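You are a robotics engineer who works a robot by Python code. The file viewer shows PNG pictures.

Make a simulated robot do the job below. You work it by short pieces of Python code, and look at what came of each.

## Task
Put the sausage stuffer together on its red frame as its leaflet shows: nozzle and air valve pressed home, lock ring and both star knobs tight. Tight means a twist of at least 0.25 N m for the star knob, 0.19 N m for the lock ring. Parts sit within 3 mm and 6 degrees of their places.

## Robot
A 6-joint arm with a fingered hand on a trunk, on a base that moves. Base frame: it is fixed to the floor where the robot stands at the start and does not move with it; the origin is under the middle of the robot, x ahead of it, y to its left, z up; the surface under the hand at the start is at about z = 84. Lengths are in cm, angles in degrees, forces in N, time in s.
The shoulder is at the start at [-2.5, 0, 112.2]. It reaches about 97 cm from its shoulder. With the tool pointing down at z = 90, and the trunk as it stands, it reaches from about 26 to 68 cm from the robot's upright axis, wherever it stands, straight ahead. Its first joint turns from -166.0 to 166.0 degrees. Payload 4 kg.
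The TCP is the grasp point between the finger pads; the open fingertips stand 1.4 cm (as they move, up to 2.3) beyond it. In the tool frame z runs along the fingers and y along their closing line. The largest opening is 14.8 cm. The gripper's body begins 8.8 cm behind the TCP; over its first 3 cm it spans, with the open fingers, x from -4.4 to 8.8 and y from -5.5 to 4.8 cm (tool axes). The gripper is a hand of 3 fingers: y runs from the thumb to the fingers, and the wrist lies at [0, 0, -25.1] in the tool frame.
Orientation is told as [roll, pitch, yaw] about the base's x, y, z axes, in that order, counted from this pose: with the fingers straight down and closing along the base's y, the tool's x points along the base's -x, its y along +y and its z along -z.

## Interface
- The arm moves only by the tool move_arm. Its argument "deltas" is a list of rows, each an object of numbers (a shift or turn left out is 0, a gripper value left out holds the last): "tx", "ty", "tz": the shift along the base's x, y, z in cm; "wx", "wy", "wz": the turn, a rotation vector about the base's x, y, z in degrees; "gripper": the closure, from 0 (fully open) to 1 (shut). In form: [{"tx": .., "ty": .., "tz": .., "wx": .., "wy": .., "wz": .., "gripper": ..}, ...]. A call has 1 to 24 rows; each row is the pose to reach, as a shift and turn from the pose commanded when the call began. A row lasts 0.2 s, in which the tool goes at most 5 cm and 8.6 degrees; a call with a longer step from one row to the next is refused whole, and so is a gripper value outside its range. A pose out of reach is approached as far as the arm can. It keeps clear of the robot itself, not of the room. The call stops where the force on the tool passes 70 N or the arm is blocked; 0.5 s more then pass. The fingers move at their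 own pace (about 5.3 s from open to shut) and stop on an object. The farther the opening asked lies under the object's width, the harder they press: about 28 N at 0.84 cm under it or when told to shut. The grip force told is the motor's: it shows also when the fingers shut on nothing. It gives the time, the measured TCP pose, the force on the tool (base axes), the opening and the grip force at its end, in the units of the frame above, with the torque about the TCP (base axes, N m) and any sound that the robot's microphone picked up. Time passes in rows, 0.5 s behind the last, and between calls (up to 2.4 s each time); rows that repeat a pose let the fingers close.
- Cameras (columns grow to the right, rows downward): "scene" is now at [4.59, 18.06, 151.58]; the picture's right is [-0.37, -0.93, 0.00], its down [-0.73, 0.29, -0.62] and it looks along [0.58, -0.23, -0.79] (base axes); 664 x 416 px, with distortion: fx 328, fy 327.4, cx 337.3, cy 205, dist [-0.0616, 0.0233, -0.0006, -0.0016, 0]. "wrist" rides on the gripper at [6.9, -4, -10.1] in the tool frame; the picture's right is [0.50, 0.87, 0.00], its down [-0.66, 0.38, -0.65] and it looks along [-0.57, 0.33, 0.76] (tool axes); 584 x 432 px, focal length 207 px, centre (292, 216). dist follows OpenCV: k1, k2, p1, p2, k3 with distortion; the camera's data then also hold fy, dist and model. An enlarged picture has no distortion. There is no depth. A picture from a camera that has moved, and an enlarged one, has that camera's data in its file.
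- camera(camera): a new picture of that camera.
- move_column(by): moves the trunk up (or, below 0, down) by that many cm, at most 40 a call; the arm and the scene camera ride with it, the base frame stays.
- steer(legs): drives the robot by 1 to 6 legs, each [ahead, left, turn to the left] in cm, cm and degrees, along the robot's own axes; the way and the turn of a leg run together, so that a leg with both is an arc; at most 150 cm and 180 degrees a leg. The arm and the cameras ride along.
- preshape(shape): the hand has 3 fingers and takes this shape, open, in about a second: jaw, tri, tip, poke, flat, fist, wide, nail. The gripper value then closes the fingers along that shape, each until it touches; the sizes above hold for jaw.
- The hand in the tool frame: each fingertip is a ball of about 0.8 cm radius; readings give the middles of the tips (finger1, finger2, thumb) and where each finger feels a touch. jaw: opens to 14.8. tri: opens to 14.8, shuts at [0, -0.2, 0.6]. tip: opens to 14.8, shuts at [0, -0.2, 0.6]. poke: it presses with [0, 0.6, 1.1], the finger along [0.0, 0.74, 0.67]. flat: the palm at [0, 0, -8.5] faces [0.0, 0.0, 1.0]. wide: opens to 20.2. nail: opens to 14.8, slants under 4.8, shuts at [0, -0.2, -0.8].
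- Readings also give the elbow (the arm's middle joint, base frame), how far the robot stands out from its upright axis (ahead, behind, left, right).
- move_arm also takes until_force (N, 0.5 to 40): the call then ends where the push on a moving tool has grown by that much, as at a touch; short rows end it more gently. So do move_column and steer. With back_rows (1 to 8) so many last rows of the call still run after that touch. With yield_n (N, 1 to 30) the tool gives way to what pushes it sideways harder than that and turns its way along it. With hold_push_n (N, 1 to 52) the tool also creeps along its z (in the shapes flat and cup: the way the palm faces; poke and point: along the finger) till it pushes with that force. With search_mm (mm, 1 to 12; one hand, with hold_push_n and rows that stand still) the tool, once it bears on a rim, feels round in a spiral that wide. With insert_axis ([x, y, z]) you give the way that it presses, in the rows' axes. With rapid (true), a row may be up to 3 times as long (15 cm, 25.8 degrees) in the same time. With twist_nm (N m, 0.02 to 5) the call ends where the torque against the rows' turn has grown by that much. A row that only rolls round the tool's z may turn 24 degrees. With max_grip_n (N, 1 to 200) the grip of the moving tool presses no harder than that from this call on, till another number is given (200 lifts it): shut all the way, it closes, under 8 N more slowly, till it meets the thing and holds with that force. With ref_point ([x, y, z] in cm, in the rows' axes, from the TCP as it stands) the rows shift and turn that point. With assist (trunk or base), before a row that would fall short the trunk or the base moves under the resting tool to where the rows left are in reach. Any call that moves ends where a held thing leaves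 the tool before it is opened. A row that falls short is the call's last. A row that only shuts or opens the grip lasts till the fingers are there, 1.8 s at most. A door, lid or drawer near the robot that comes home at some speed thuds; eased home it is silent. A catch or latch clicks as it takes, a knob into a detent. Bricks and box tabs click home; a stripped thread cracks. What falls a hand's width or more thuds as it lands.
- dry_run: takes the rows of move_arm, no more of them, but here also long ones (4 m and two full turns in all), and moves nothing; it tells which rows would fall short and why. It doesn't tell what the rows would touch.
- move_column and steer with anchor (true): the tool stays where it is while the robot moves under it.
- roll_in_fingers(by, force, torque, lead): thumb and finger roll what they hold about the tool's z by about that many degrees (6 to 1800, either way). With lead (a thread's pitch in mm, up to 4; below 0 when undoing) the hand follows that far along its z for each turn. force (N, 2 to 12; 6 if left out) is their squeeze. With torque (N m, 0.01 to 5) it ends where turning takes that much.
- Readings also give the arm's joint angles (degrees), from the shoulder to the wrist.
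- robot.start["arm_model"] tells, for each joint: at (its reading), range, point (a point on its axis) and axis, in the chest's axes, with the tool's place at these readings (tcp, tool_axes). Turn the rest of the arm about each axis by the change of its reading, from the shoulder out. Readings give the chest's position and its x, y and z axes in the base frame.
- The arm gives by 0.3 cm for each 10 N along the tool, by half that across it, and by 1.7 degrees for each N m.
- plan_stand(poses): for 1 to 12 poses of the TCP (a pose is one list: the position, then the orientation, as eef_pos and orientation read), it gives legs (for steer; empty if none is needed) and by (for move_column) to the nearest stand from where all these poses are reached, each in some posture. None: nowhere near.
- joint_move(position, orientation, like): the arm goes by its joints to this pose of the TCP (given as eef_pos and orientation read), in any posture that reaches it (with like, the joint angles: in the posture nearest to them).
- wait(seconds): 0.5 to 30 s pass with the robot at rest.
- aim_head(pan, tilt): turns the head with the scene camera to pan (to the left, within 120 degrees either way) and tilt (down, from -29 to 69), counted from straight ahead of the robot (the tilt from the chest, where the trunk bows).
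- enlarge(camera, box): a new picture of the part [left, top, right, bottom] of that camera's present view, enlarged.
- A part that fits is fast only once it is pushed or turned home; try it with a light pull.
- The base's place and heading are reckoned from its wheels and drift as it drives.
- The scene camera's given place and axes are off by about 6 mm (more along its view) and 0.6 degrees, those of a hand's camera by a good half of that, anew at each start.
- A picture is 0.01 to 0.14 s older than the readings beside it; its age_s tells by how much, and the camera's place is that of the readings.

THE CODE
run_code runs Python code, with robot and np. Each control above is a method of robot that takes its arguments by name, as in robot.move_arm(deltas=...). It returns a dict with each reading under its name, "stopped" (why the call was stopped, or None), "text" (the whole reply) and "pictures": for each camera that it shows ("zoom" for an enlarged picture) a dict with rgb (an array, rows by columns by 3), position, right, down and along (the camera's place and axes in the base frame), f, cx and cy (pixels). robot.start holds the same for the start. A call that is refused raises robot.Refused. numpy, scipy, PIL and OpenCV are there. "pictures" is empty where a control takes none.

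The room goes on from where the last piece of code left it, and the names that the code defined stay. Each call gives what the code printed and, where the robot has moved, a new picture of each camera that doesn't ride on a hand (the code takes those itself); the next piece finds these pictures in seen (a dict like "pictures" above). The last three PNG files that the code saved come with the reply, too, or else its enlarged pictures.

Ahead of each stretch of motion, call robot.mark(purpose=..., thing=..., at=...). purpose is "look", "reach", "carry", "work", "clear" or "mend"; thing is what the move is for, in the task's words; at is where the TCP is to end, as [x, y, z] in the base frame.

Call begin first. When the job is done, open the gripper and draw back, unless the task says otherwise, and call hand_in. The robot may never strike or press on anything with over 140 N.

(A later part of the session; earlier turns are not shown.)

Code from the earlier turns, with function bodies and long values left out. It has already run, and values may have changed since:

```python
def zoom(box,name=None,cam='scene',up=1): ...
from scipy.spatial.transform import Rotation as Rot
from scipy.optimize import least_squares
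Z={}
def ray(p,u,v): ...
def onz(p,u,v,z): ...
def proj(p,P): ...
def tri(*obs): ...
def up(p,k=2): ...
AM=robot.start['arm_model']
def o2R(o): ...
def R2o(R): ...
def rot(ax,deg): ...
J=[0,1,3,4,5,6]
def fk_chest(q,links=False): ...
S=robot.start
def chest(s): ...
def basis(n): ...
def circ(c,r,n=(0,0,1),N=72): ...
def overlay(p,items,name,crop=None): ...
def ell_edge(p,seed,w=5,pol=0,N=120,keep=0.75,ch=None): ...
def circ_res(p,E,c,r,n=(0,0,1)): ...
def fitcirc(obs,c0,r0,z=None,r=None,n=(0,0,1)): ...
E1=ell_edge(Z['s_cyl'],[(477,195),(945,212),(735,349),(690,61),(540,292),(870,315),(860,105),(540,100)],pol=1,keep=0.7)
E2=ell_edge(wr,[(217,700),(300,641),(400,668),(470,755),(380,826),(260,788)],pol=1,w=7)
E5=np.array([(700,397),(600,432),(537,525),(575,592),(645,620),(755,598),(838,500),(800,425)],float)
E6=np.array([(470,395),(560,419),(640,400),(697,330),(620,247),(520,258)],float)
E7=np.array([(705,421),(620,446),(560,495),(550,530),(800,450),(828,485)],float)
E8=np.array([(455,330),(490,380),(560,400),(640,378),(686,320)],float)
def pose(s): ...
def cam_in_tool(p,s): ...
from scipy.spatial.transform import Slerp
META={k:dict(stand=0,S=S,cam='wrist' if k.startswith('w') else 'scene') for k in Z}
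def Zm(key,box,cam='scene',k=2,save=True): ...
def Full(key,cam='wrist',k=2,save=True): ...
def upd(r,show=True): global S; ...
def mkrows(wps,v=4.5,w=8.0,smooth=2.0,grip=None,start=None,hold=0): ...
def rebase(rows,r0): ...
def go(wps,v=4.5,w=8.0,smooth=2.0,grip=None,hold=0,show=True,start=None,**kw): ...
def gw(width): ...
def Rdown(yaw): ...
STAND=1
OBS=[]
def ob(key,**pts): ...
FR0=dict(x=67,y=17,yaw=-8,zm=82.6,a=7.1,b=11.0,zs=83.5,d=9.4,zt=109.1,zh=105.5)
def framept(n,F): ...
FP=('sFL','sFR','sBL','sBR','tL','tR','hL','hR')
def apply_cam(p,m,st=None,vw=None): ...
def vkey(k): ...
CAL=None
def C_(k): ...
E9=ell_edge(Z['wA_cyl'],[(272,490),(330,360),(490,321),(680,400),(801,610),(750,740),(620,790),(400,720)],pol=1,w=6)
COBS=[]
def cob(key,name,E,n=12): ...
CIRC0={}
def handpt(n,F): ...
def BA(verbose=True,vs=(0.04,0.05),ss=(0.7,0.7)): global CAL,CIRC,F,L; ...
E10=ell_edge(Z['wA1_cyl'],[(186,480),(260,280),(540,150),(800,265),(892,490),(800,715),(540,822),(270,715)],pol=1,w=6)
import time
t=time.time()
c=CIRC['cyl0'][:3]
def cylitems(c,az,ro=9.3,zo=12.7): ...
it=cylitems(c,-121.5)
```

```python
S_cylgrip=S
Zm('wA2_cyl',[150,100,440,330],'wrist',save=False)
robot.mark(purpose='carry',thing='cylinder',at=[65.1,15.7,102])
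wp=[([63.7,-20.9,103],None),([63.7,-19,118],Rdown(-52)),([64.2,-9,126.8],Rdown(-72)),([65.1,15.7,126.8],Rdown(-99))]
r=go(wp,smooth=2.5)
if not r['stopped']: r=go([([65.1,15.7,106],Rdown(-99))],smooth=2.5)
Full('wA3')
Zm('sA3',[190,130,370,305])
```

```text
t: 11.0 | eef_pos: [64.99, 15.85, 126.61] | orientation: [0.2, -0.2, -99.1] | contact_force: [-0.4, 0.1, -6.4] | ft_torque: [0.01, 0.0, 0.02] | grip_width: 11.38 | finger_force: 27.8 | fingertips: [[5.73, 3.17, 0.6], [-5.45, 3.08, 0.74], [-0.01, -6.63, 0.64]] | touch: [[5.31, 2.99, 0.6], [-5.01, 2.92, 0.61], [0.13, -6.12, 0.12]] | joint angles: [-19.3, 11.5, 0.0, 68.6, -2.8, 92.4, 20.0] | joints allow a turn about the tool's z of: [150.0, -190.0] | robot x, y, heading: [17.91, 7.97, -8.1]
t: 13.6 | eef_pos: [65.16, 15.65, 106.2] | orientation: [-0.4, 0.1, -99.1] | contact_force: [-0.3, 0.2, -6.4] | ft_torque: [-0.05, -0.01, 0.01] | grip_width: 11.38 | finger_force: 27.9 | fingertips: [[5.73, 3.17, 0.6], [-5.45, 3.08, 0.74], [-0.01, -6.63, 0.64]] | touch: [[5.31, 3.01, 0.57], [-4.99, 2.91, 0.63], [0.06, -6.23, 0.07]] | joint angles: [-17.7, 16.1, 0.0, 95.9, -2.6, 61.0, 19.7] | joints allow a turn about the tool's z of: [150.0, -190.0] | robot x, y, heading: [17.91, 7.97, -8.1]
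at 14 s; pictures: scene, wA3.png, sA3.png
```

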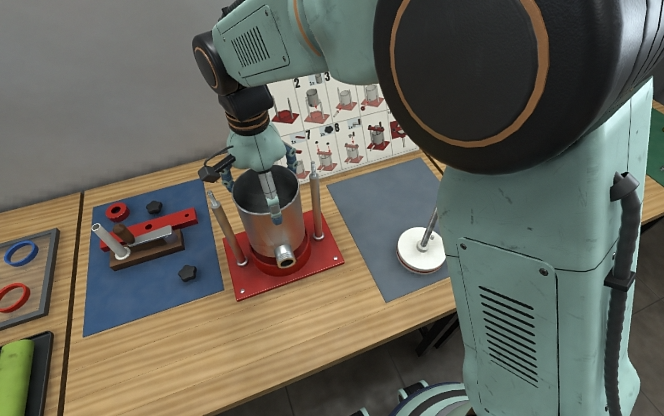

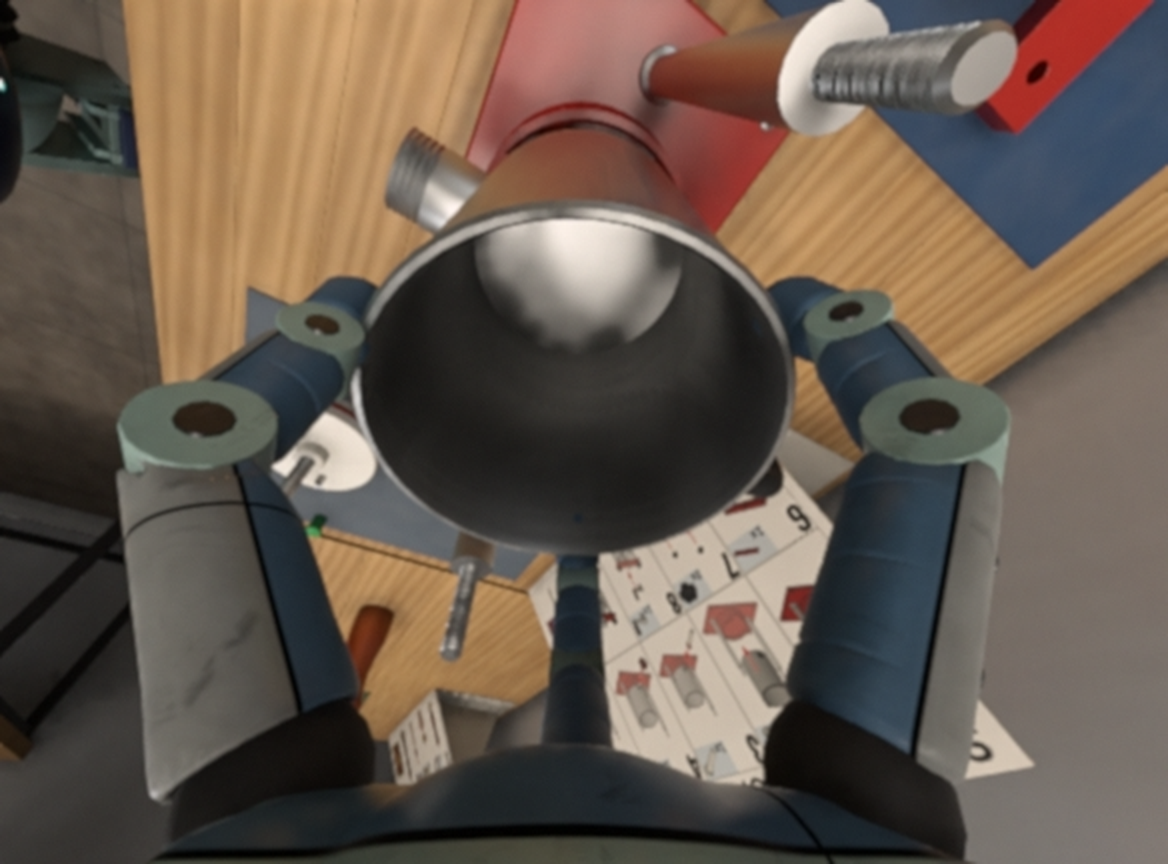

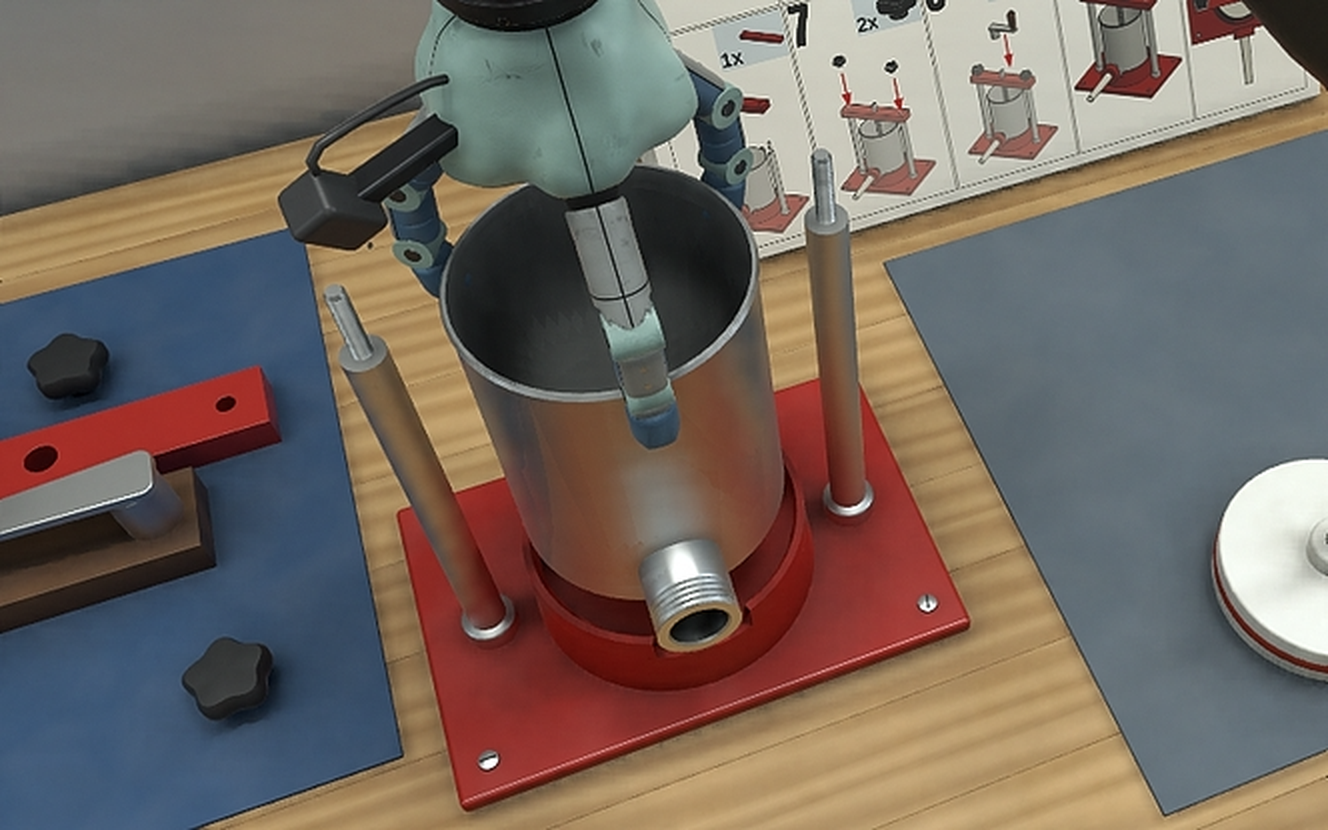

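```python
ob('wA3',tL=(984,68),hL=(833,67),tR=(451,655),barR=(1037,72),m_bBR=(1033,268),m_gFR=(249,287) if False else (0,0))
OBS[:]=[o for o in OBS if not (o[0]=='wA3' and o[1]=='m_gFR')]
ob('wA3',m_gFL=(249,287))
ob('sA3',sFL=(488,761),sFR=(927,603),tR=(821,155),tL=(334,291),m_bFR=(403,754),m_gBL=(885,263),m_gFL=(1165,814),barR=(226,404),barC=(41,458))
E11=ell_edge(Z['sA3'],[(446,290),(480,360),(580,393),(700,358),(753,265),(720,200),(640,170),(500,205)],pol=1,w=4,keep=.6)
E12=ell_edge(Z['wA3'],[(362,390),(420,270),(580,216),(735,270),(787,385),(740,490),(580,550),(420,500)],pol=1,w=4,keep=.7)
CIRC0['cyl1']=[65,15.7,107.5,5.8];cob('sA3','cyl1',E11);cob('wA3','cyl1',E12)
BA()
Zm('sA3b',[240,225,320,285],save=False);Zm('wA3b',[180,30,360,140],'wrist',save=False)
print('cup rim',fitcirc([(C_('s_frame'),E5),(C_('w_frame'),E6)],[65,16,89,][:3],6),'floor',fitcirc([(C_('s_frame'),E7),(C_('w_frame'),E8)],[65,16,88],6))
def cylitems(c,az,ro=9.0,zo=12.6,h=15.0):
    dv=np.array([np.cos(np.radians(az)),np.sin(np.radians(az)),0]);dn=np.array([0,0,-1.])
    return [circ(c,5.8),circ(c+h*dn,6.0),circ(c+zo*dn+dv*ro,1.6,dv)]
c=CIRC['cyl1'][:3]
it=cylitems(c,171.2)+[circ([F['x'],F['y'],89.7],6.55),circ([F['x'],F['y'],89.7],6.15)]
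overlay(C_('sA3b'),it,'a.png');overlay(C_('wA3b'),it,'b.png')
```

```text
rms 1.12 [('w00', 'H13m', [4.8, 1.6]), ('w00', 'H12m', [1.8, 4.3]), ('wA1_fr', 'H12m', [-8.6, -2.5]), ('wA3', 'hL', [1.0, 3.9]), ('w_valve', 'valve', [-0.5, 5.3])]
{'x': 64.95, 'y': 15.76, 'yaw': -8.7, 'zm': 84.56, 'a': 6.79, 'b': 10.8, 'zs': 85.45, 'd': 9.19, 'zt': 110.39, 'zh': 106.82, 'r2': 6.64, 'z2': -5.1, 'w2': 0.91, 'r3': 7.83, 'z3': -1.9, 'w3': 0.84}
sd {'x': 0.04, 'y': 0.04, 'yaw': 0.07, 'zm': 0.35, 'zt': 0.35}
scene [ 0.465 -0.525 -0.224 -0.367  0.573  0.512] [0.063 0.22  0.28  0.045 0.052 0.052]
wrist [ 0.085 -0.197 -0.082  0.033  0.259 -0.039] [0.017 0.225 0.262 0.041 0.051 0.049]
{0: array([ 0.037, -0.018, -0.122])}
{'barC': [86.39, 41.3, 86.69], 'barR': [85.09, 32.24, 86.64], 'knob1': [69.5, 36.35, 86.62], 'knob2': [92.18, 38.74, 86.72], 'leafBR': [75.42, -33.09, 86.59], 'noz': [81.42, 47.94, 97.85], 'pin': [48.58, -15.18, 88.43], 'ring': [96.02, 47.6, 86.77], 'rod': [47.93, -11.75, 107.07], 'valve': [46.86, -26.7, 87.05]} {'cyl0': array([ 63.409, -20.932,  99.662,   5.815]), 'cyl1': array([ 64.9  ,  15.741, 107.557,   5.816])}
cup rim (array([64.772, 15.67 , 89.691,  6.316]), 0.06907769189936142) floor (array([64.755, 15.826, 88.633,  5.91 ]), 0.06073819114602852)
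at 14 s; pictures: a.png, b.png
```

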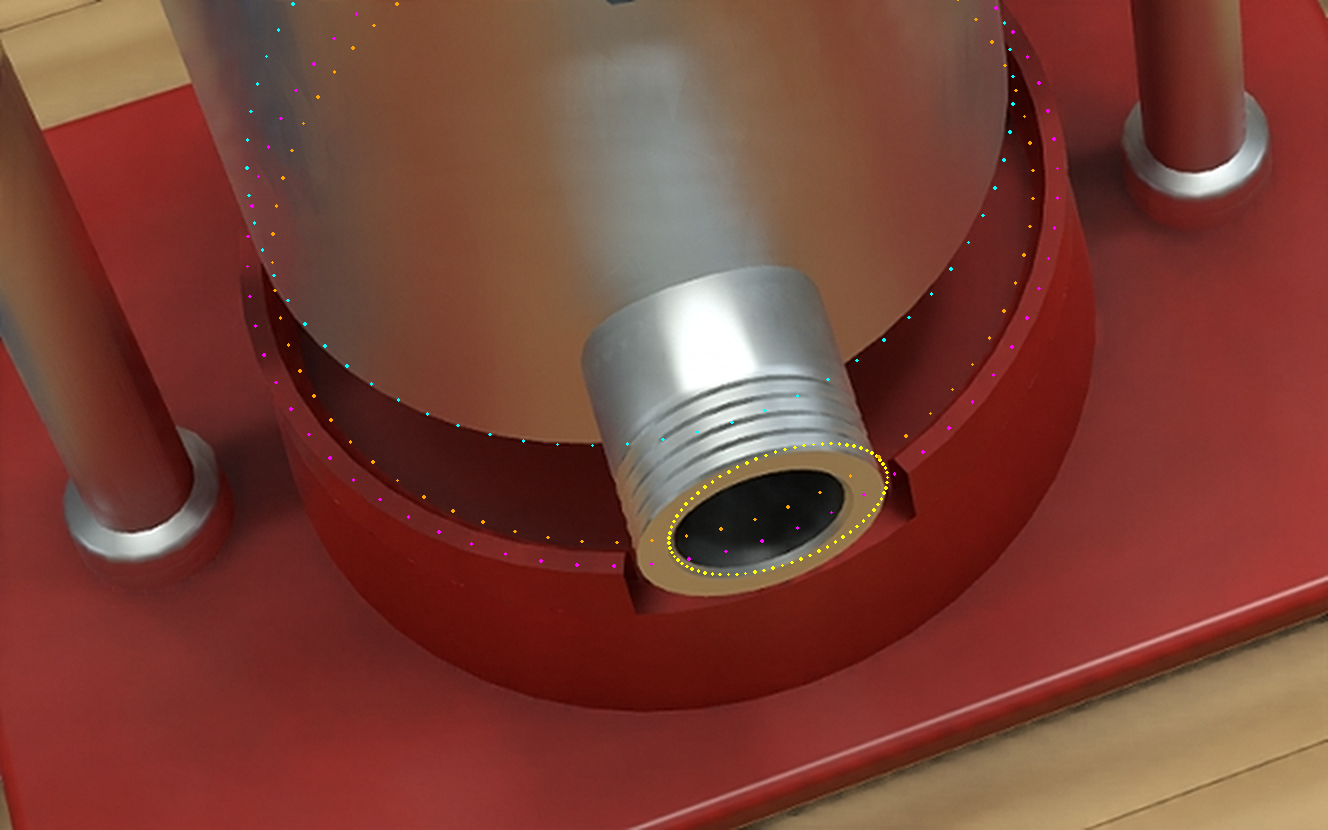

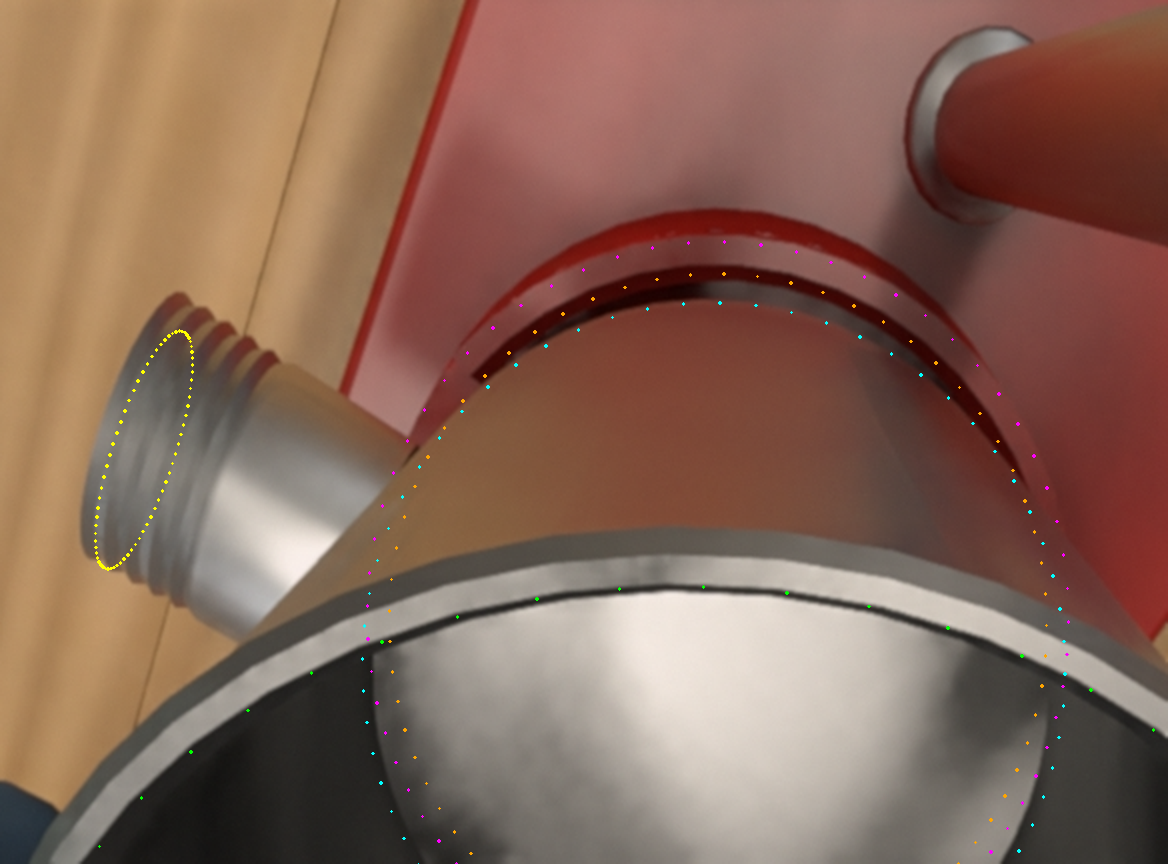

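```python
def rel(d=(0,0,0),rv=(0,0,0),n=1,grip=None,hold=0,show=True,**kw):
    rows=[]
    for k in list(range(1,n+1))+[n]*hold:
        a=k/n;row=dict(zip(('tx','ty','tz','wx','wy','wz'),[float(x*a) for x in list(d)+list(rv)]))
        if grip is not None: row['gripper']=float(grip)
        rows.append(row)
    return upd(robot.move_arm(deltas=rows,**kw),show)
rows=[dict(tx=0.05,ty=-0.08,tz=-z,wz=0.7) for z in [1.0,2.0,2.8,3.3,3.6,3.8,4.0,4.2,4.4,4.6]]
r=upd(robot.move_arm(deltas=rows,until_force=7))
Zm('sA4',[220,190,345,300])
```

```text
t: 16.7 | eef_pos: [65.18, 15.46, 102.17] | orientation: [0.1, 0.1, -98.3] | contact_force: [1.3, 1.6, -4.6] | ft_torque: [0.01, -0.09, -0.05] | grip_width: 11.38 | finger_force: 27.9 | fingertips: [[5.58, 3.04, 0.57], [-5.36, 2.99, 0.69], [-0.01, -6.63, 0.64]] | touch: [[5.16, 2.91, 0.53], [-4.94, 2.8, 0.59], [0.07, -6.2, -0.05]] | joint angles: [-17.3, 18.5, 0.0, 99.6, -2.7, 54.4, 18.8] | joints allow a turn about the tool's z of: [150.0, -190.0] | robot x, y, heading: [17.91, 7.97, -8.1] | stopped in row 10: the force on the tool changed by as much as was asked; the commanded pose now lies on the row's line, as far along as the tool got
at 17 s; pictures: scene, sA4.png
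```

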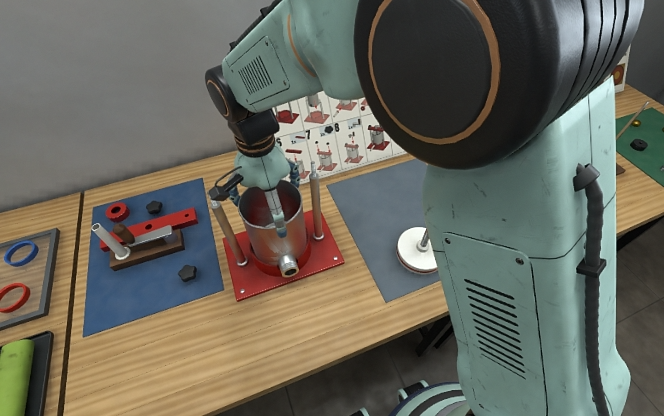

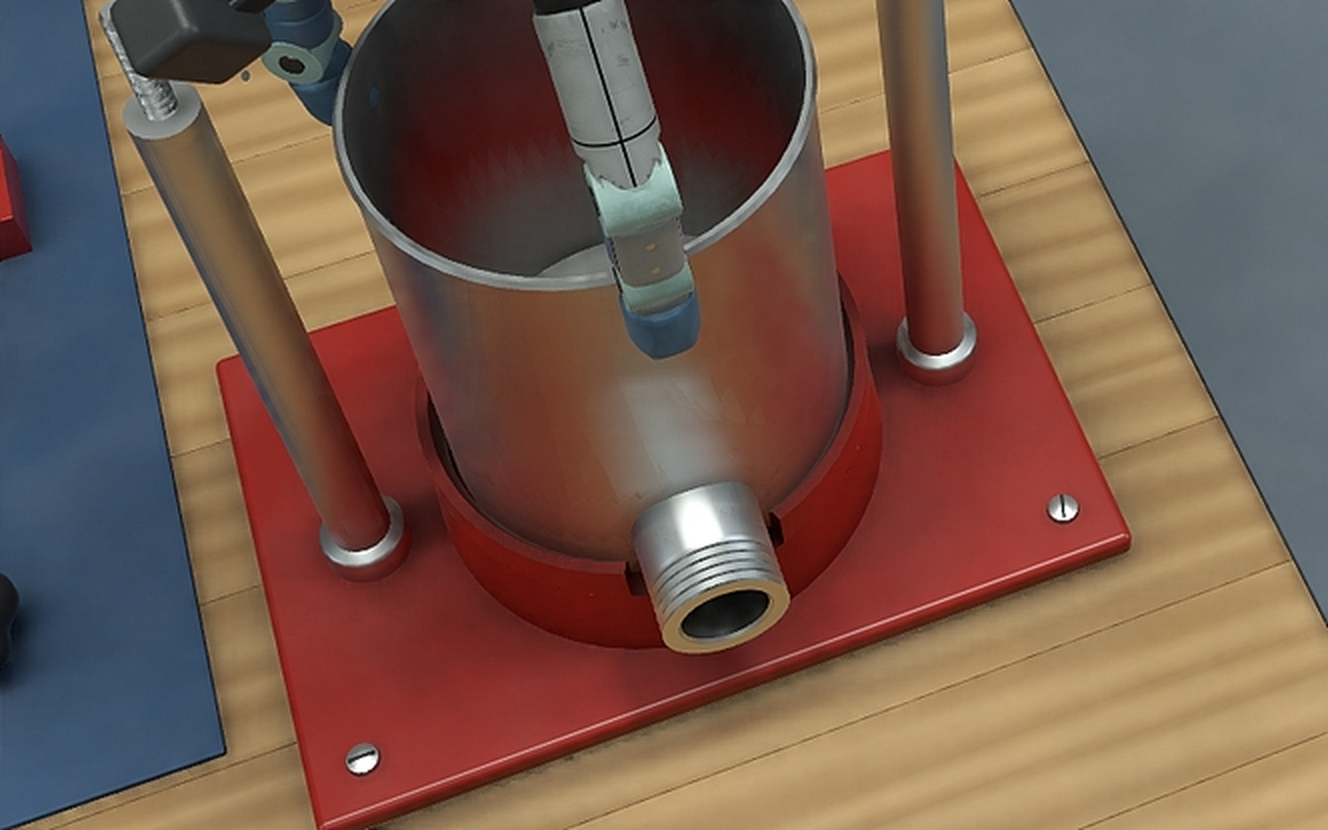

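```python
Zm('wA4',[160,90,420,290],'wrist',save=False);Zm('sA4b',[230,170,320,240],save=False)
def track(key,c,r,n=(0,0,1),**kw):
    return ell_edge(Z[key],proj(C_(key),circ(c,r,n,16)),**kw)
c0=[64.95,15.6,103.55]
Ea=track('wA4',c0,5.81,pol=1,w=10);Eb=track('sA4b',c0,5.81,pol=1,w=6,keep=.55)
print(fitcirc([(C_('wA4'),Ea),(C_('sA4b'),Eb)],c0,5.8),fitcirc([(C_('wA4'),Ea)],c0,5.8,r=5.815))
LO=np.array([a for a,b in AM['range']])[J];HI=np.array([b for a,b in AM['range']])[J]
def chest_at(x,y,h):
    Rz=rot([0,0,1],h);return np.array([x,y,0])+Rz@np.array([-5.38,0,112.7]),Rz@rot([0,1,0],7.8)
def ik(P,R,ch,q0):
    cp,cR=ch;Pc=cR.T@(np.array(P)-cp);Rc=cR.T@R
    def full(x): q=np.zeros(7);q[J]=x;return q
    def f(x):
        p,r=fk_chest(full(x));return np.r_[p-Pc,30*Rot.from_matrix(r@Rc.T).as_rotvec()]
    s=least_squares(f,np.clip(np.array(q0,float)[J],LO+.1,HI-.1),bounds=(LO,HI))
    return full(s.x),float(np.linalg.norm(s.fun))
def simulate(wps,ch=None,start=None,q0=None,every=4,**kw):
    ch=ch or chest(S);start=start or pose(S);q=np.array(S['joint angles'] if q0 is None else q0,float)
    rows=mkrows(wps,start=start,**kw);worst=0;dq=0
    for i,r in enumerate(rows):
        P=start[0]+[r['tx'],r['ty'],r['tz']];R=Rot.from_rotvec(np.radians([r['wx'],r['wy'],r['wz']])).as_matrix()@start[1]
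        q2,e=ik(P,R,ch,q);dq=max(dq,np.abs(q2-q).max() if i else 0);q=q2;worst=max(worst,e)
        if every and (i%every==0 or i==len(rows)-1): print(i,P.round(1),q[J].round(0),round(e,2),'wrist',(P-25.06*R[:,2]).round(0),'elbow',(ch[1]@fk_chest(q,True)[2][2]+ch[0]).round(0))
    print('rows',len(rows),'worst',round(worst,2),'max dq',round(dq,1));return q
AX=np.array([np.cos(np.radians(-8.7)),np.sin(np.radians(-8.7)),0]);LF=np.cross([0,0,1],AX);UP=np.array([0,0,1.])
def Rtool(z,camdir):
    z=np.array(z,float);z/=np.linalg.norm(z);c=np.array(camdir,float);c-=z*(c@z);c/=np.linalg.norm(c)
    x=rot(z,30)@c;return np.c_[x,np.cross(z,x),z]
OUT=np.array([64.95,15.76,90.9])-9.0*AX
for st in [(27,50,-8.7),(24,48,-8.7),(26,52,-20),(20,48,-8.7)]:
    ch=chest_at(*st);print(st)
    for nm,P,R,q0 in [('noz',[81.4,47.9,92],Rtool(-UP,AX),[0,30,0,80,0,60,40]),('ring',[96,47.6,86],Rtool(-UP,AX),[0,60,0,40,0,60,40]),
       ('ins',OUT-5*AX,Rtool(AX,UP),[80,50,0,110,-90,90,40]),('ringpre',OUT-15*AX,Rtool(AX,UP),[80,50,0,110,-90,90,40])]:
        q,e=ik(P,R,ch,q0);print('  ',nm,q[J].round(0),round(e,2),'wrist rel',(rot(UP,-st[2])@(P-25.06*R[:,2]-[st[0],st[1],0])).round(1))
```

```text
(array([ 64.963,  15.602, 103.58 ,   5.805]), 0.035560057017119284) (array([ 64.989,  15.592, 103.581,   5.815]), 0.03050765785077436)
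(27, 50, -8.7)
   noz [ -6.  35.  88.  -1.  49. 127.] 0.0 wrist rel [ 54.1   6.2 117.1]
   ring [ -7.  69.  31.  -1.  73. 127.] 0.0 wrist rel [ 68.6   8.1 111.1]
   ins [  18.   59.  147. -164.  115.  -51.] 20.96 wrist rel [  3.6 -28.1  90.9]
   ringpre [-94. 118. 147. -74.  65.  23.] 20.27 wrist rel [ -6.4 -28.1  90.9]
(24, 48, -8.7)
   noz [ -8.  39.  80.  -1.  53. 129.] 0.0 wrist rel [ 56.8   8.6 117.1]
   ring [ -8.  77.  12.  -1.  81. 128.] 1.54 wrist rel [ 71.2  10.5 111.1]
   ins [  15.   58.  147. -164.  115.  -51.] 18.96 wrist rel [  6.3 -25.7  90.9]
   ringpre [-101.  118.  147.  -73.   61.   20.] 18.73 wrist rel [ -3.7 -25.7  90.9]
(26, 52, -20)
   noz [-15.  37.  85.  -3.  50. 126.] 0.0 wrist rel [ 53.5  15.1 117.1]
   ring [-16.  78.  12.  -2.  83. 125.] 0.05 wrist rel [ 67.3  19.8 111.1]
   ins [   9.   57.  147. -164.  115.  -52.] 21.63 wrist rel [ 10.7 -28.4  90.9]
   ringpre [-109.  118.  147.  -72.   60.   19.] 22.79 wrist rel [  0.9 -30.3  90.9]
(20, 48, -8.7)
   noz [ -8.  45.  68.  -1.  59. 129.] 0.0 wrist rel [ 60.7   9.2 117.1]
   ring [ -8.  77.  12.  -1.  77. 128.] 4.61 wrist rel [ 75.2  11.1 111.1]
   ins [  13.   57.  147. -164.  115.  -51.] 17.43 wrist rel [ 10.2 -25.1  90.9]
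   ringpre [-113.  118.  147.  -70.   51.   16.] 19.33 wrist rel [  0.2 -25.1  90.9]
at 17 s; pictures: 067_zoom.png, 068_zoom.png
```

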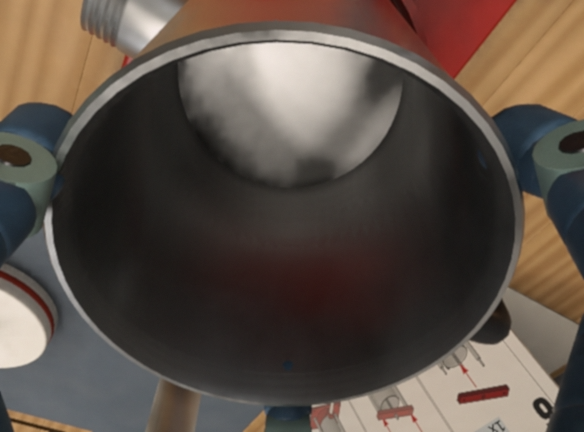

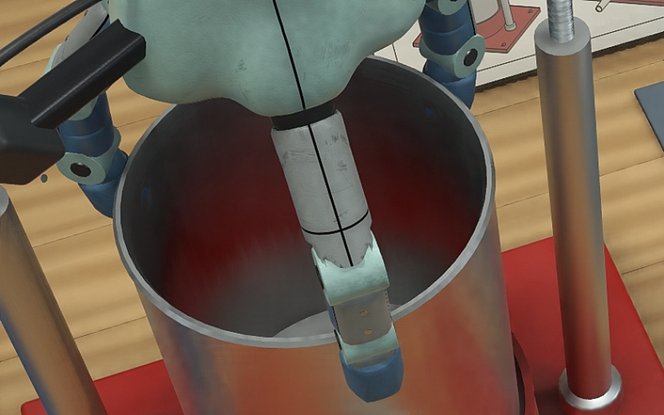

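```python
def ikall(P,R,ch):
    out=[]
    d=ch[1].T@(np.array(P)-25.06*R[:,2]-ch[0]);j1=-np.degrees(np.arctan2(d[1],d[0]-3))
    for j4,j5 in [(0,60),(90,80),(-90,80),(90,-80),(-90,-80),(0,-60)]:
        for j6 in (-100,100):
            q,e=ik(P,R,ch,[j1,50,0,100,j4,j5,j6])
            if e<0.05 and not any(np.abs(q-o).max()<1 for o in out): out.append(q)
    return out
for st in [(27,50,-8.7),(26,52,-20)]:
    ch=chest_at(*st);print(st)
    for nm,P,R in [('ins',OUT-5*AX,Rtool(AX,UP)),('ringpre',OUT-15*AX,Rtool(AX,UP)),('ringend',OUT,Rtool(AX,UP))]:
        print('  ',nm,[q[J].round(0) for q in ikall(P,R,ch)])
r=upd(robot.move_arm(deltas=[dict(ty=0.13,tz=0),dict(ty=0.13,tz=-0.15)]))
robot.mark(purpose='clear',thing='cylinder',at=[65.1,15.7,115])
r=upd(robot.move_arm(deltas=[dict(gripper=gw(13.8))]))
Zm('wA5',[160,40,420,290],'wrist',save=False);Zm('sA5b',[230,170,320,240],save=False);Zm('sA5',[245,232,325,292])
Ea=track('wA5',c0,5.81,pol=1,w=10);Eb=track('sA5b',c0,5.81,pol=1,w=6,keep=.55)
print(fitcirc([(C_('wA5'),Ea),(C_('sA5b'),Eb)],c0,5.8))
```

```text
(27, 50, -8.7)
   ins [array([ 72.,  62., 133., 105., 102., -75.]), array([  72.,   62.,  133.,  -75., -102.,  105.])]
   ringpre [array([ 92.,  65., 133.,  86.,  97., -79.]), array([ 92.,  65., 133., -94., -97., 101.])]
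   ringend [array([ 64.,  61., 131., 114., 103., -71.]), array([  64.,   61.,  131.,  -66., -103.,  109.])]
(26, 52, -20)
   ins [array([ 61.,  60., 129., 106., 100., -71.]), array([  61.,   60.,  129.,  -74., -100.,  109.])]
   ringpre [array([ 79.,  63., 130.,  88.,  97., -75.]), array([ 79.,  63., 130., -92., -97., 105.])]
   ringend [array([ 53.,  59., 127., 115., 100., -67.]), array([  53.,   59.,  127.,  -65., -100.,  113.])]
t: 17.1 | eef_pos: [65.06, 15.48, 102.15] | orientation: [0.1, 0.1, -98.3] | contact_force: [1.9, 0.9, -3.2] | ft_torque: [-0.02, -0.01, 0.04] | grip_width: 11.38 | finger_force: 27.8 | fingertips: [[5.58, 3.04, 0.57], [-5.37, 3.04, 0.63], [-0.01, -6.63, 0.64]] | touch: [[5.3, 2.95, 0.55], [-4.96, 2.79, 0.6], [0.07, -6.2, 0.04]] | joint angles: [-17.4, 18.5, 0.0, 99.7, -2.8, 54.2, 19.0] | joints allow a turn about the tool's z of: [150.0, -190.0] | robot x, y, heading: [17.91, 7.96, -8.1]
t: 19.0 | eef_pos: [65.22, 15.61, 101.96] | orientation: [0.0, 0.1, -98.3] | contact_force: [-0.4, -0.4, 0.3] | mean force: [0.64, -0.14, -0.17] | ft_torque: [0.01, -0.01, -0.02] | grip_width: 13.82 | finger_force: 0.0 | fingertips: [[6.63, 3.76, 0.59], [-6.72, 3.89, 0.57], [-0.05, -7.64, 0.61]] | joint angles: [-17.4, 18.8, 0.0, 99.6, -2.7, 54.2, 18.9] | joints allow a turn about the tool's z of: [150.0, -190.0] | robot x, y, heading: [17.91, 7.97, -8.1]
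(array([ 64.942,  15.6  , 103.573,   5.827]), 0.039092486807743576)
at 19 s; pictures: scene, sA5.png
```

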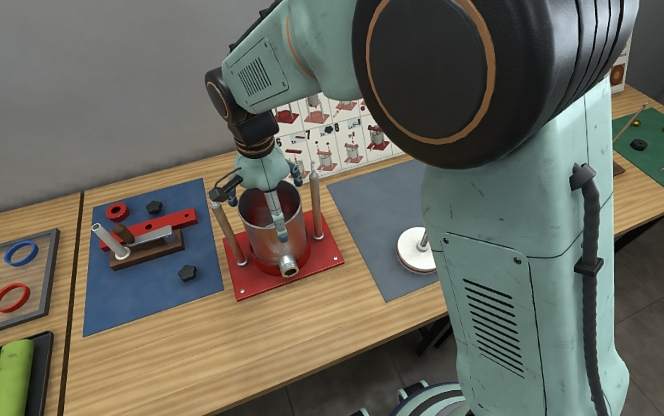

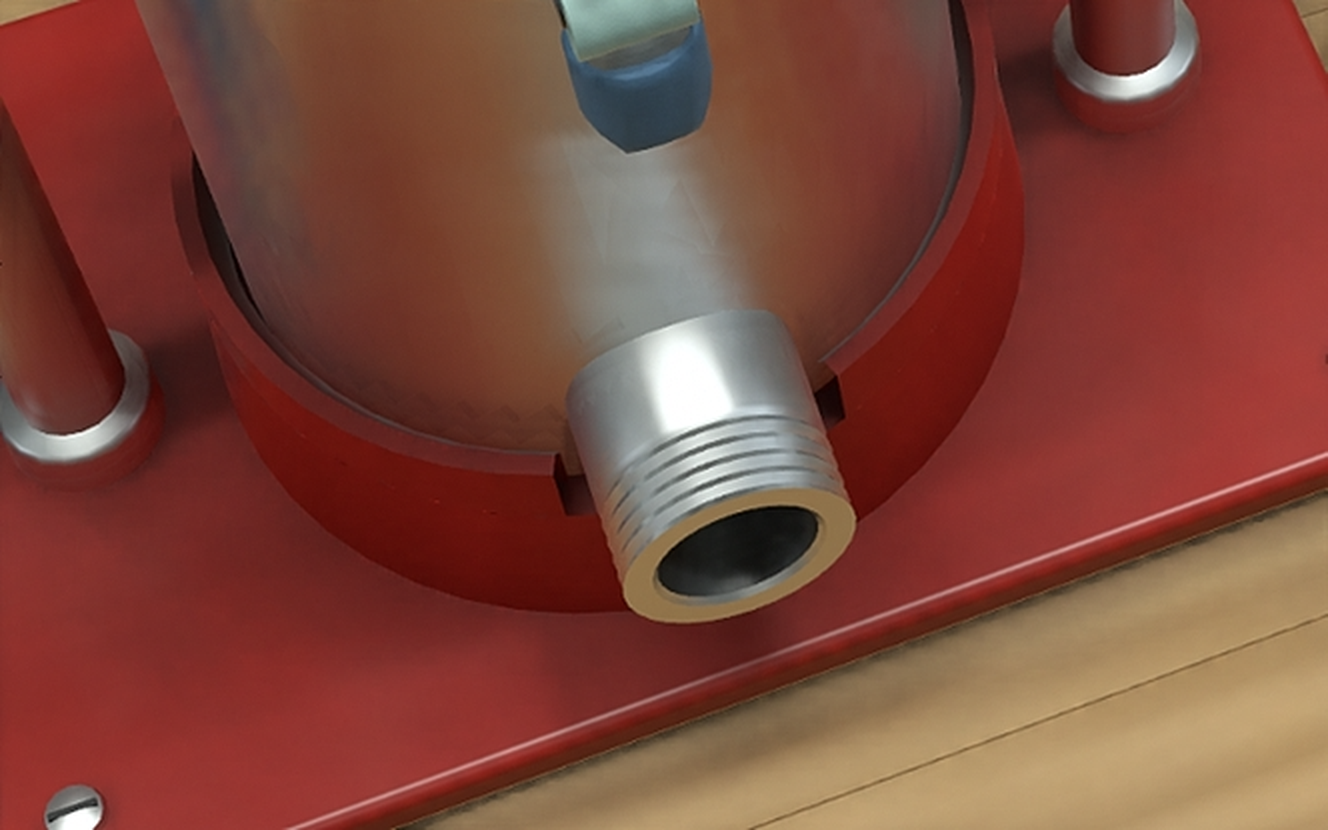

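```python
CYL=np.array([64.94,15.60,103.57])
Eo=ell_edge(Z['sA5'],[(624,592),(660,535),(740,498),(810,488),(857,520),(825,577),(750,613),(680,623)],w=4)
Ei=ell_edge(Z['sA5'],[(654,580),(680,538),(740,510),(795,505),(825,528),(800,570),(745,598),(690,604)],w=3)
Zm('wA5b',[180,60,300,150],'wrist')
print('edge',[onz(C_('s0'),*uv,84.4) for uv in [(47,333),(469,241)]],'legs',[onz(C_('s0'),*uv,0) for uv in [(180,386),(203,381)]])
def dry(wps,st=None):
    P0,R0_=pose(S);x,y,h=S['robot x, y, heading'];rows=[]
    for P,R in wps:
        P=np.array(P,float)
        if st is not None:
            Rz=rot(UP,h-st[2]);P=Rz@(P-[st[0],st[1],0])+[x,y,0];R=Rz@R
        rows.append(dict(zip(('tx','ty','tz','wx','wy','wz'),map(float,np.r_[P-P0,np.degrees(Rot.from_matrix(R@R0_.T).as_rotvec())]))))
    print(robot.dry_run(deltas=rows)['text'])
def azv(a): return np.array([np.cos(np.radians(a)),np.sin(np.radians(a)),0])
Rp=Rtool(-UP,azv(141));Ri=Rtool(AX,UP)
for st in [(27,50,-8.7)]:
    dry([([81.4,47.9,105],Rp),([81.4,47.9,91],Rp),([81.4,47.9,105],Rp),(OUT-16*AX+6*UP+8*LF,Ri),(OUT-16*AX,Ri),(OUT,Ri)],st)
    for a in (-90,-60,0,60,90):
        Rt=rot(AX,a)@rot(LF,32)@Ri
        print(a,Rt[:,2],[q[J].round(0) for q in ikall(OUT,Rt,chest_at(*st))][:1])
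    dry([(OUT-16*AX+20*UP+8*LF,rot(LF,45)@Ri),(OUT,Ri)]+[(OUT,rot(AX,a)@rot(LF,32)@Ri) for a in (0,-30,-60,-90,-45,0,30,60,90)],st)
```

```text
edge [array([45.257, 65.065, 84.4  ]), array([ 30.725, -28.276,  84.4  ])] legs [array([50.319, 69.26 ,  0.   ]), array([48.676, 59.946,  0.   ])]
would fall short: row 4, 5 (row 4: joint 3 at its end (1 is at the shoulder); short by 17.4 cm and 61.0 degrees; another posture of the arm reaches the last pose; with assist the robot looks for a place from which the rows are in reach)
fingertips at the last pose, as now bent (base frame): [[47.0, -31.2, 94.7], [47.9, -24.7, 83.1], [48.8, -18.1, 94.7]]
-90 [ 0.758 -0.652 -0.   ] []
-60 [ 0.769 -0.582 -0.265] []
0 [ 0.838 -0.128 -0.53 ] [array([ 61.,  36., 138., 117.,  63., -55.])]
60 [ 0.908  0.325 -0.265] [array([ 67.,  52., 116.,  83.,  83.,  13.])]
90 [0.918 0.396 0.   ] [array([ 67.,  62., 107.,  82.,  98.,  36.])]
would fall short: row 1, 2, 3, 4, 5, 6, 7, 8, 9, 10, 11 (row 1: the arm would meet the robot's body; short by 18.4 cm and 51.0 degrees; another posture of the arm reaches the last pose; with assist the robot looks for a place from which the rows are in reach)
fingertips at the last pose, as now bent (base frame): [[49.4, -27.9, 84.3], [44.7, -17.3, 90.8], [49.4, -27.9, 97.5]]
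at 19 s; pictures: scene, wA5b.png
```

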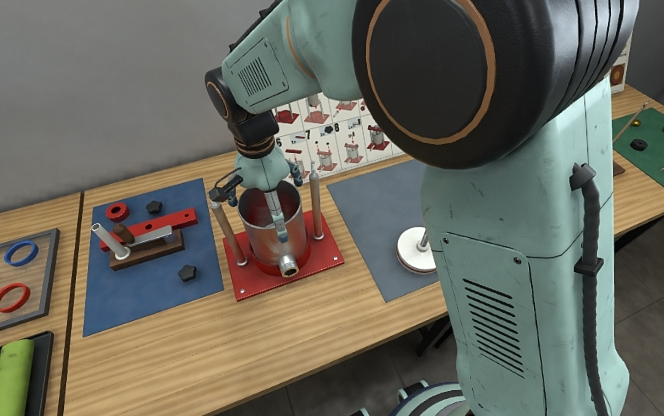

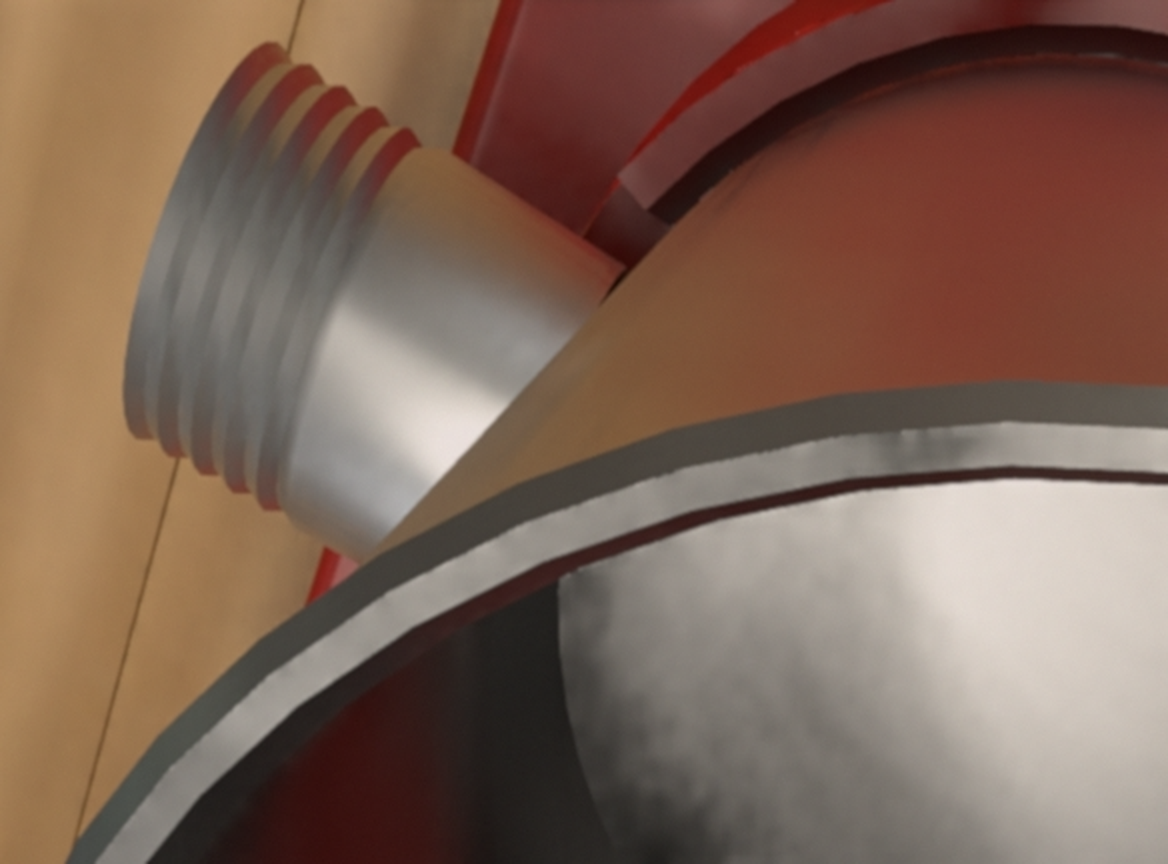

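```python
Ew=np.array([(268,42),(230,85),(190,155),(158,240),(135,325),(123,390),(128,432)],float)
def fo(x):
    c=x[:3];n=AX;d=c-np.r_[CYL[:2],c[2]];n=d/np.linalg.norm(d)
    pw=proj(C_('wA5b'),circ(c-0.08*n,x[5],n,720));e=[np.min(np.linalg.norm(pw-p,axis=1))/60 for p in Ew]
    return np.r_[circ_res(C_('sA5'),Eo[::6],c,x[3],n),circ_res(C_('sA5'),Ei[::6],c,x[4],n),e]
s=least_squares(fo,[*OUT,1.7,1.2,1.85]);print(s.x,np.abs(s.fun).max());OUT=s.x[:3].copy();d=OUT-CYL;print(np.hypot(*d[:2]),np.degrees(np.arctan2(d[1],d[0])),d[2])
print('foot',onz(C_('w_body'),280,185,3),'knee',onz(C_('w_body'),405,266,36),onz(C_('w_body'),320,210,36))
def slerp(A,B,t): return Slerp([0,1],Rot.from_matrix([A,B]))(t).as_matrix()
def nozpath(Rp,Ri):
    return [([81.4,47.9,101],Rp),([64,46,100],slerp(Rp,Ri,.15)),([54,28,97],slerp(Rp,Ri,.35)),(OUT-7*AX+3*UP,slerp(Rp,Ri,.7)),(OUT-7*AX,Ri)]
for st in [(27,50,-8.7),(26,53,-8.7)]:
  for ca in (141,21,-99):
    Rp=Rtool(-UP,azv(ca));print(st,ca)
    q=ikall([81.4,47.9,91],Rp,chest_at(*st))[0]
    simulate(nozpath(Rp,Ri),chest_at(*st),(np.array([81.4,47.9,91]),Rp),q,every=5 if st[1]==50 else 0)
    dry([([81.4,47.9,91],Rp)]+nozpath(Rp,Ri)+[(OUT-16*AX,Ri),(OUT,Ri)],st)
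```

```text
[55.935 17.201 90.598  1.803  1.345  1.897] 0.049860877827199945
9.14613990187907 169.91686778398594 -12.971993137846852
foot [ 8.162 10.28   3.   ] knee [10.938 15.217 36.   ] [11.777  7.002 36.   ]
(27, 50, -8.7) 141
0 [81.4 47.9 92.2] [ -6.  35.  88.  -1.  49. -23.] 0.0 wrist [ 81.  48. 117.] elbow [ 53.  49. 137.]
5 [ 69.4  46.6 100.3] [  2.  11. 116.  17.  43. -33.] 0.0 wrist [ 67.  42. 125.] elbow [ 40.  48. 146.]
10 [55.9 31.5 97.6] [ 46.  14. 130.  52.  53. -82.] 0.0 wrist [ 46.  21. 118.] elbow [ 37.  39. 146.]
15 [51.1 22.3 95. ] [ 69.  36. 124.  65.  73. -86.] 0.0 wrist [ 33.  11. 108.] elbow [ 34.  25. 139.]
20 [49.  18.3 92.6] [ 78.  52. 125.  82.  88. -80.] 0.0 wrist [25. 13. 97.] elbow [ 29.  18. 131.]
25 [49.  18.3 90.6] [ 76.  64. 133. 101. 101. -77.] 0.0 wrist [24. 22. 91.] elbow [ 29.  15. 124.]
rows 26 worst 0.0 max dq 12.4
every row is in reach
fingertips at the last pose, as now bent (base frame): [[46.8, -31.1, 94.4], [47.7, -24.7, 82.8], [48.7, -18.0, 94.4]]
(27, 50, -8.7) 21
0 [81.4 47.9 92.1] [-6. 35. 88. -1. 49. 97.] 0.0 wrist [ 81.  48. 117.] elbow [ 53.  49. 137.]
5 [ 69.8  46.6 100.3] [ -3.   9. 119.   2.  36.  94.] 0.0 wrist [ 66.  46. 125.] elbow [ 39.  49. 147.]
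10 [56.3 32.2 97.7] [ 36.   1. 146.  75.  25.  -7.] 0.0 wrist [ 45.  32. 120.] elbow [ 33.  47. 149.]
15 [49.6 19.4 93.9] [ 74.  34. 142.  98.  68. -62.] 0.0 wrist [ 28.  20. 106.] elbow [ 31.  26. 140.]
20 [49.  18.3 90.6] [ 76.  64. 133. 101. 101. -77.] 0.0 wrist [24. 22. 91.] elbow [ 29.  15. 124.]
rows 21 worst 0.0 max dq 31.9
every row is in reach
fingertips at the last pose, as now bent (base frame): [[46.8, -31.1, 94.4], [47.7, -24.7, 82.8], [48.7, -18.0, 94.4]]
(27, 50, -8.7) -99
0 [81.4 47.9 92.2] [  -6.   35.   88.   -1.   49. -143.] 0.0 wrist [ 81.  48. 117.] elbow [ 53.  49. 137.]
5 [ 69.6  46.6 100.3] [  -9.   10.  117.  -14.   39. -138.] 0.0 wrist [ 67.  50. 125.] elbow [ 40.  50. 147.]
10 [56.1 31.8 97.6] [  16.   -2.  147.  -82.    7. -107.] 1.87 wrist [ 47.  40. 119.] elbow [ 32.  48. 149.]
15 [50.3 20.7 94.5] [  27.   17.  147. -164.   39.  -50.] 13.51 wrist [ 32.  32. 108.] elbow [ 41.  41. 145.]
20 [49.  18.3 91.2] [  20.   61.  147. -164.  115.  -47.] 19.78 wrist [25. 24. 93.] elbow [ 57.  34. 123.]
22 [49.  18.3 90.6] [  19.   60.  147. -164.  115.  -51.] 21.87 wrist [24. 22. 91.] elbow [ 57.  34. 123.]
rows 23 worst 21.87 max dq 82.0
would fall short: row 4, 5, 6 (row 4: joint 3 at its end (1 is at the shoulder); short by 8.8 cm and 14.0 degrees; another posture of the arm reaches the last pose; with assist the robot looks for a place from which the rows are in reach)
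fingertips at the last pose, as now bent (base frame): [[46.8, -31.1, 94.4], [47.7, -24.7, 82.8], [48.7, -18.0, 94.4]]
(26, 53, -8.7) 141
rows 26 worst 0.0 max dq 11.2
every row is in reach
fingertips at the last pose, as now bent (base frame): [[47.9, -34.1, 94.4], [48.8, -27.6, 82.8], [49.7, -21.0, 94.4]]
(26, 53, -8.7) 21
rows 21 worst 0.0 max dq 27.3
every row is in reach
fingertips at the last pose, as now bent (base frame): [[47.9, -34.1, 94.4], [48.8, -27.6, 82.8], [49.7, -21.0, 94.4]]
(26, 53, -8.7) -99
rows 23 worst 22.27 max dq 73.4
would fall short: row 4, 5 (row 4: joint 3 at its end (1 is at the shoulder); short by 5.2 cm and 7.0 degrees; another posture of the arm reaches the last pose; with assist the robot looks for a place from which the rows are in reach)
fingertips at the last pose, as now bent (base frame): [[47.9, -34.1, 94.4], [48.8, -27.6, 82.8], [49.7, -21.0, 94.4]]
at 19 s; pictures: scene
```

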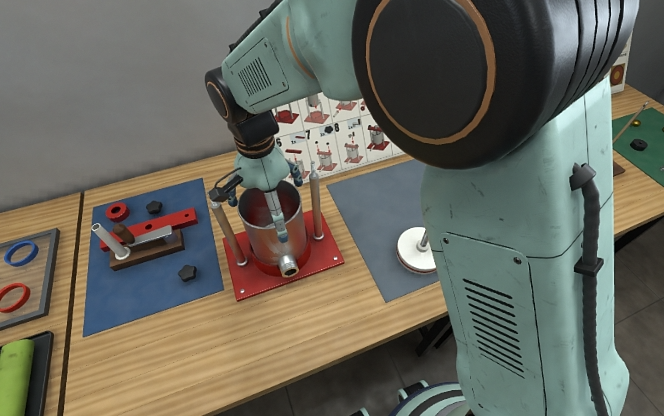

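```python
Rp=Rtool(-UP,azv(141.3))
rows=mkrows([([65.2,15.6,112],None),([69,10,118],Rp)],smooth=2)
for i,rw in enumerate(rows):
    if rw['tz']>4: rw['gripper']=gw(4.6)
upd(robot.move_arm(deltas=rows),False)
robot.mark(purpose='reach',thing='nozzle',at=[81.4,47.9,91])
r=upd(robot.steer(legs=[[3.2,45.4,-0.6]]));STAND=2
Full('wB0')
```

```text
t: 29.1 | eef_pos: [77.19, 47.09, 117.86] | orientation: [0.1, -0.2, -69.0] | contact_force: [-0.3, 0.5, -0.1] | ft_torque: [0.02, -0.03, 0.02] | grip_width: 4.47 | finger_force: 0.0 | fingertips: [[2.68, 1.53, 0.6], [-2.73, 1.53, 0.59], [0.01, -3.09, 0.63]] | joint angles: [-11.2, 16.5, 0.0, 75.2, -1.7, 80.5, -18.0] | robot x, y, heading: [26.3, 45.27, -8.3] | stops so far: 1 | stopped in leg 1: the robot was blocked (the scanner: something stands in the base's way); the commanded pose is now the measured one
at 29 s; pictures: scene, wB0.png
```

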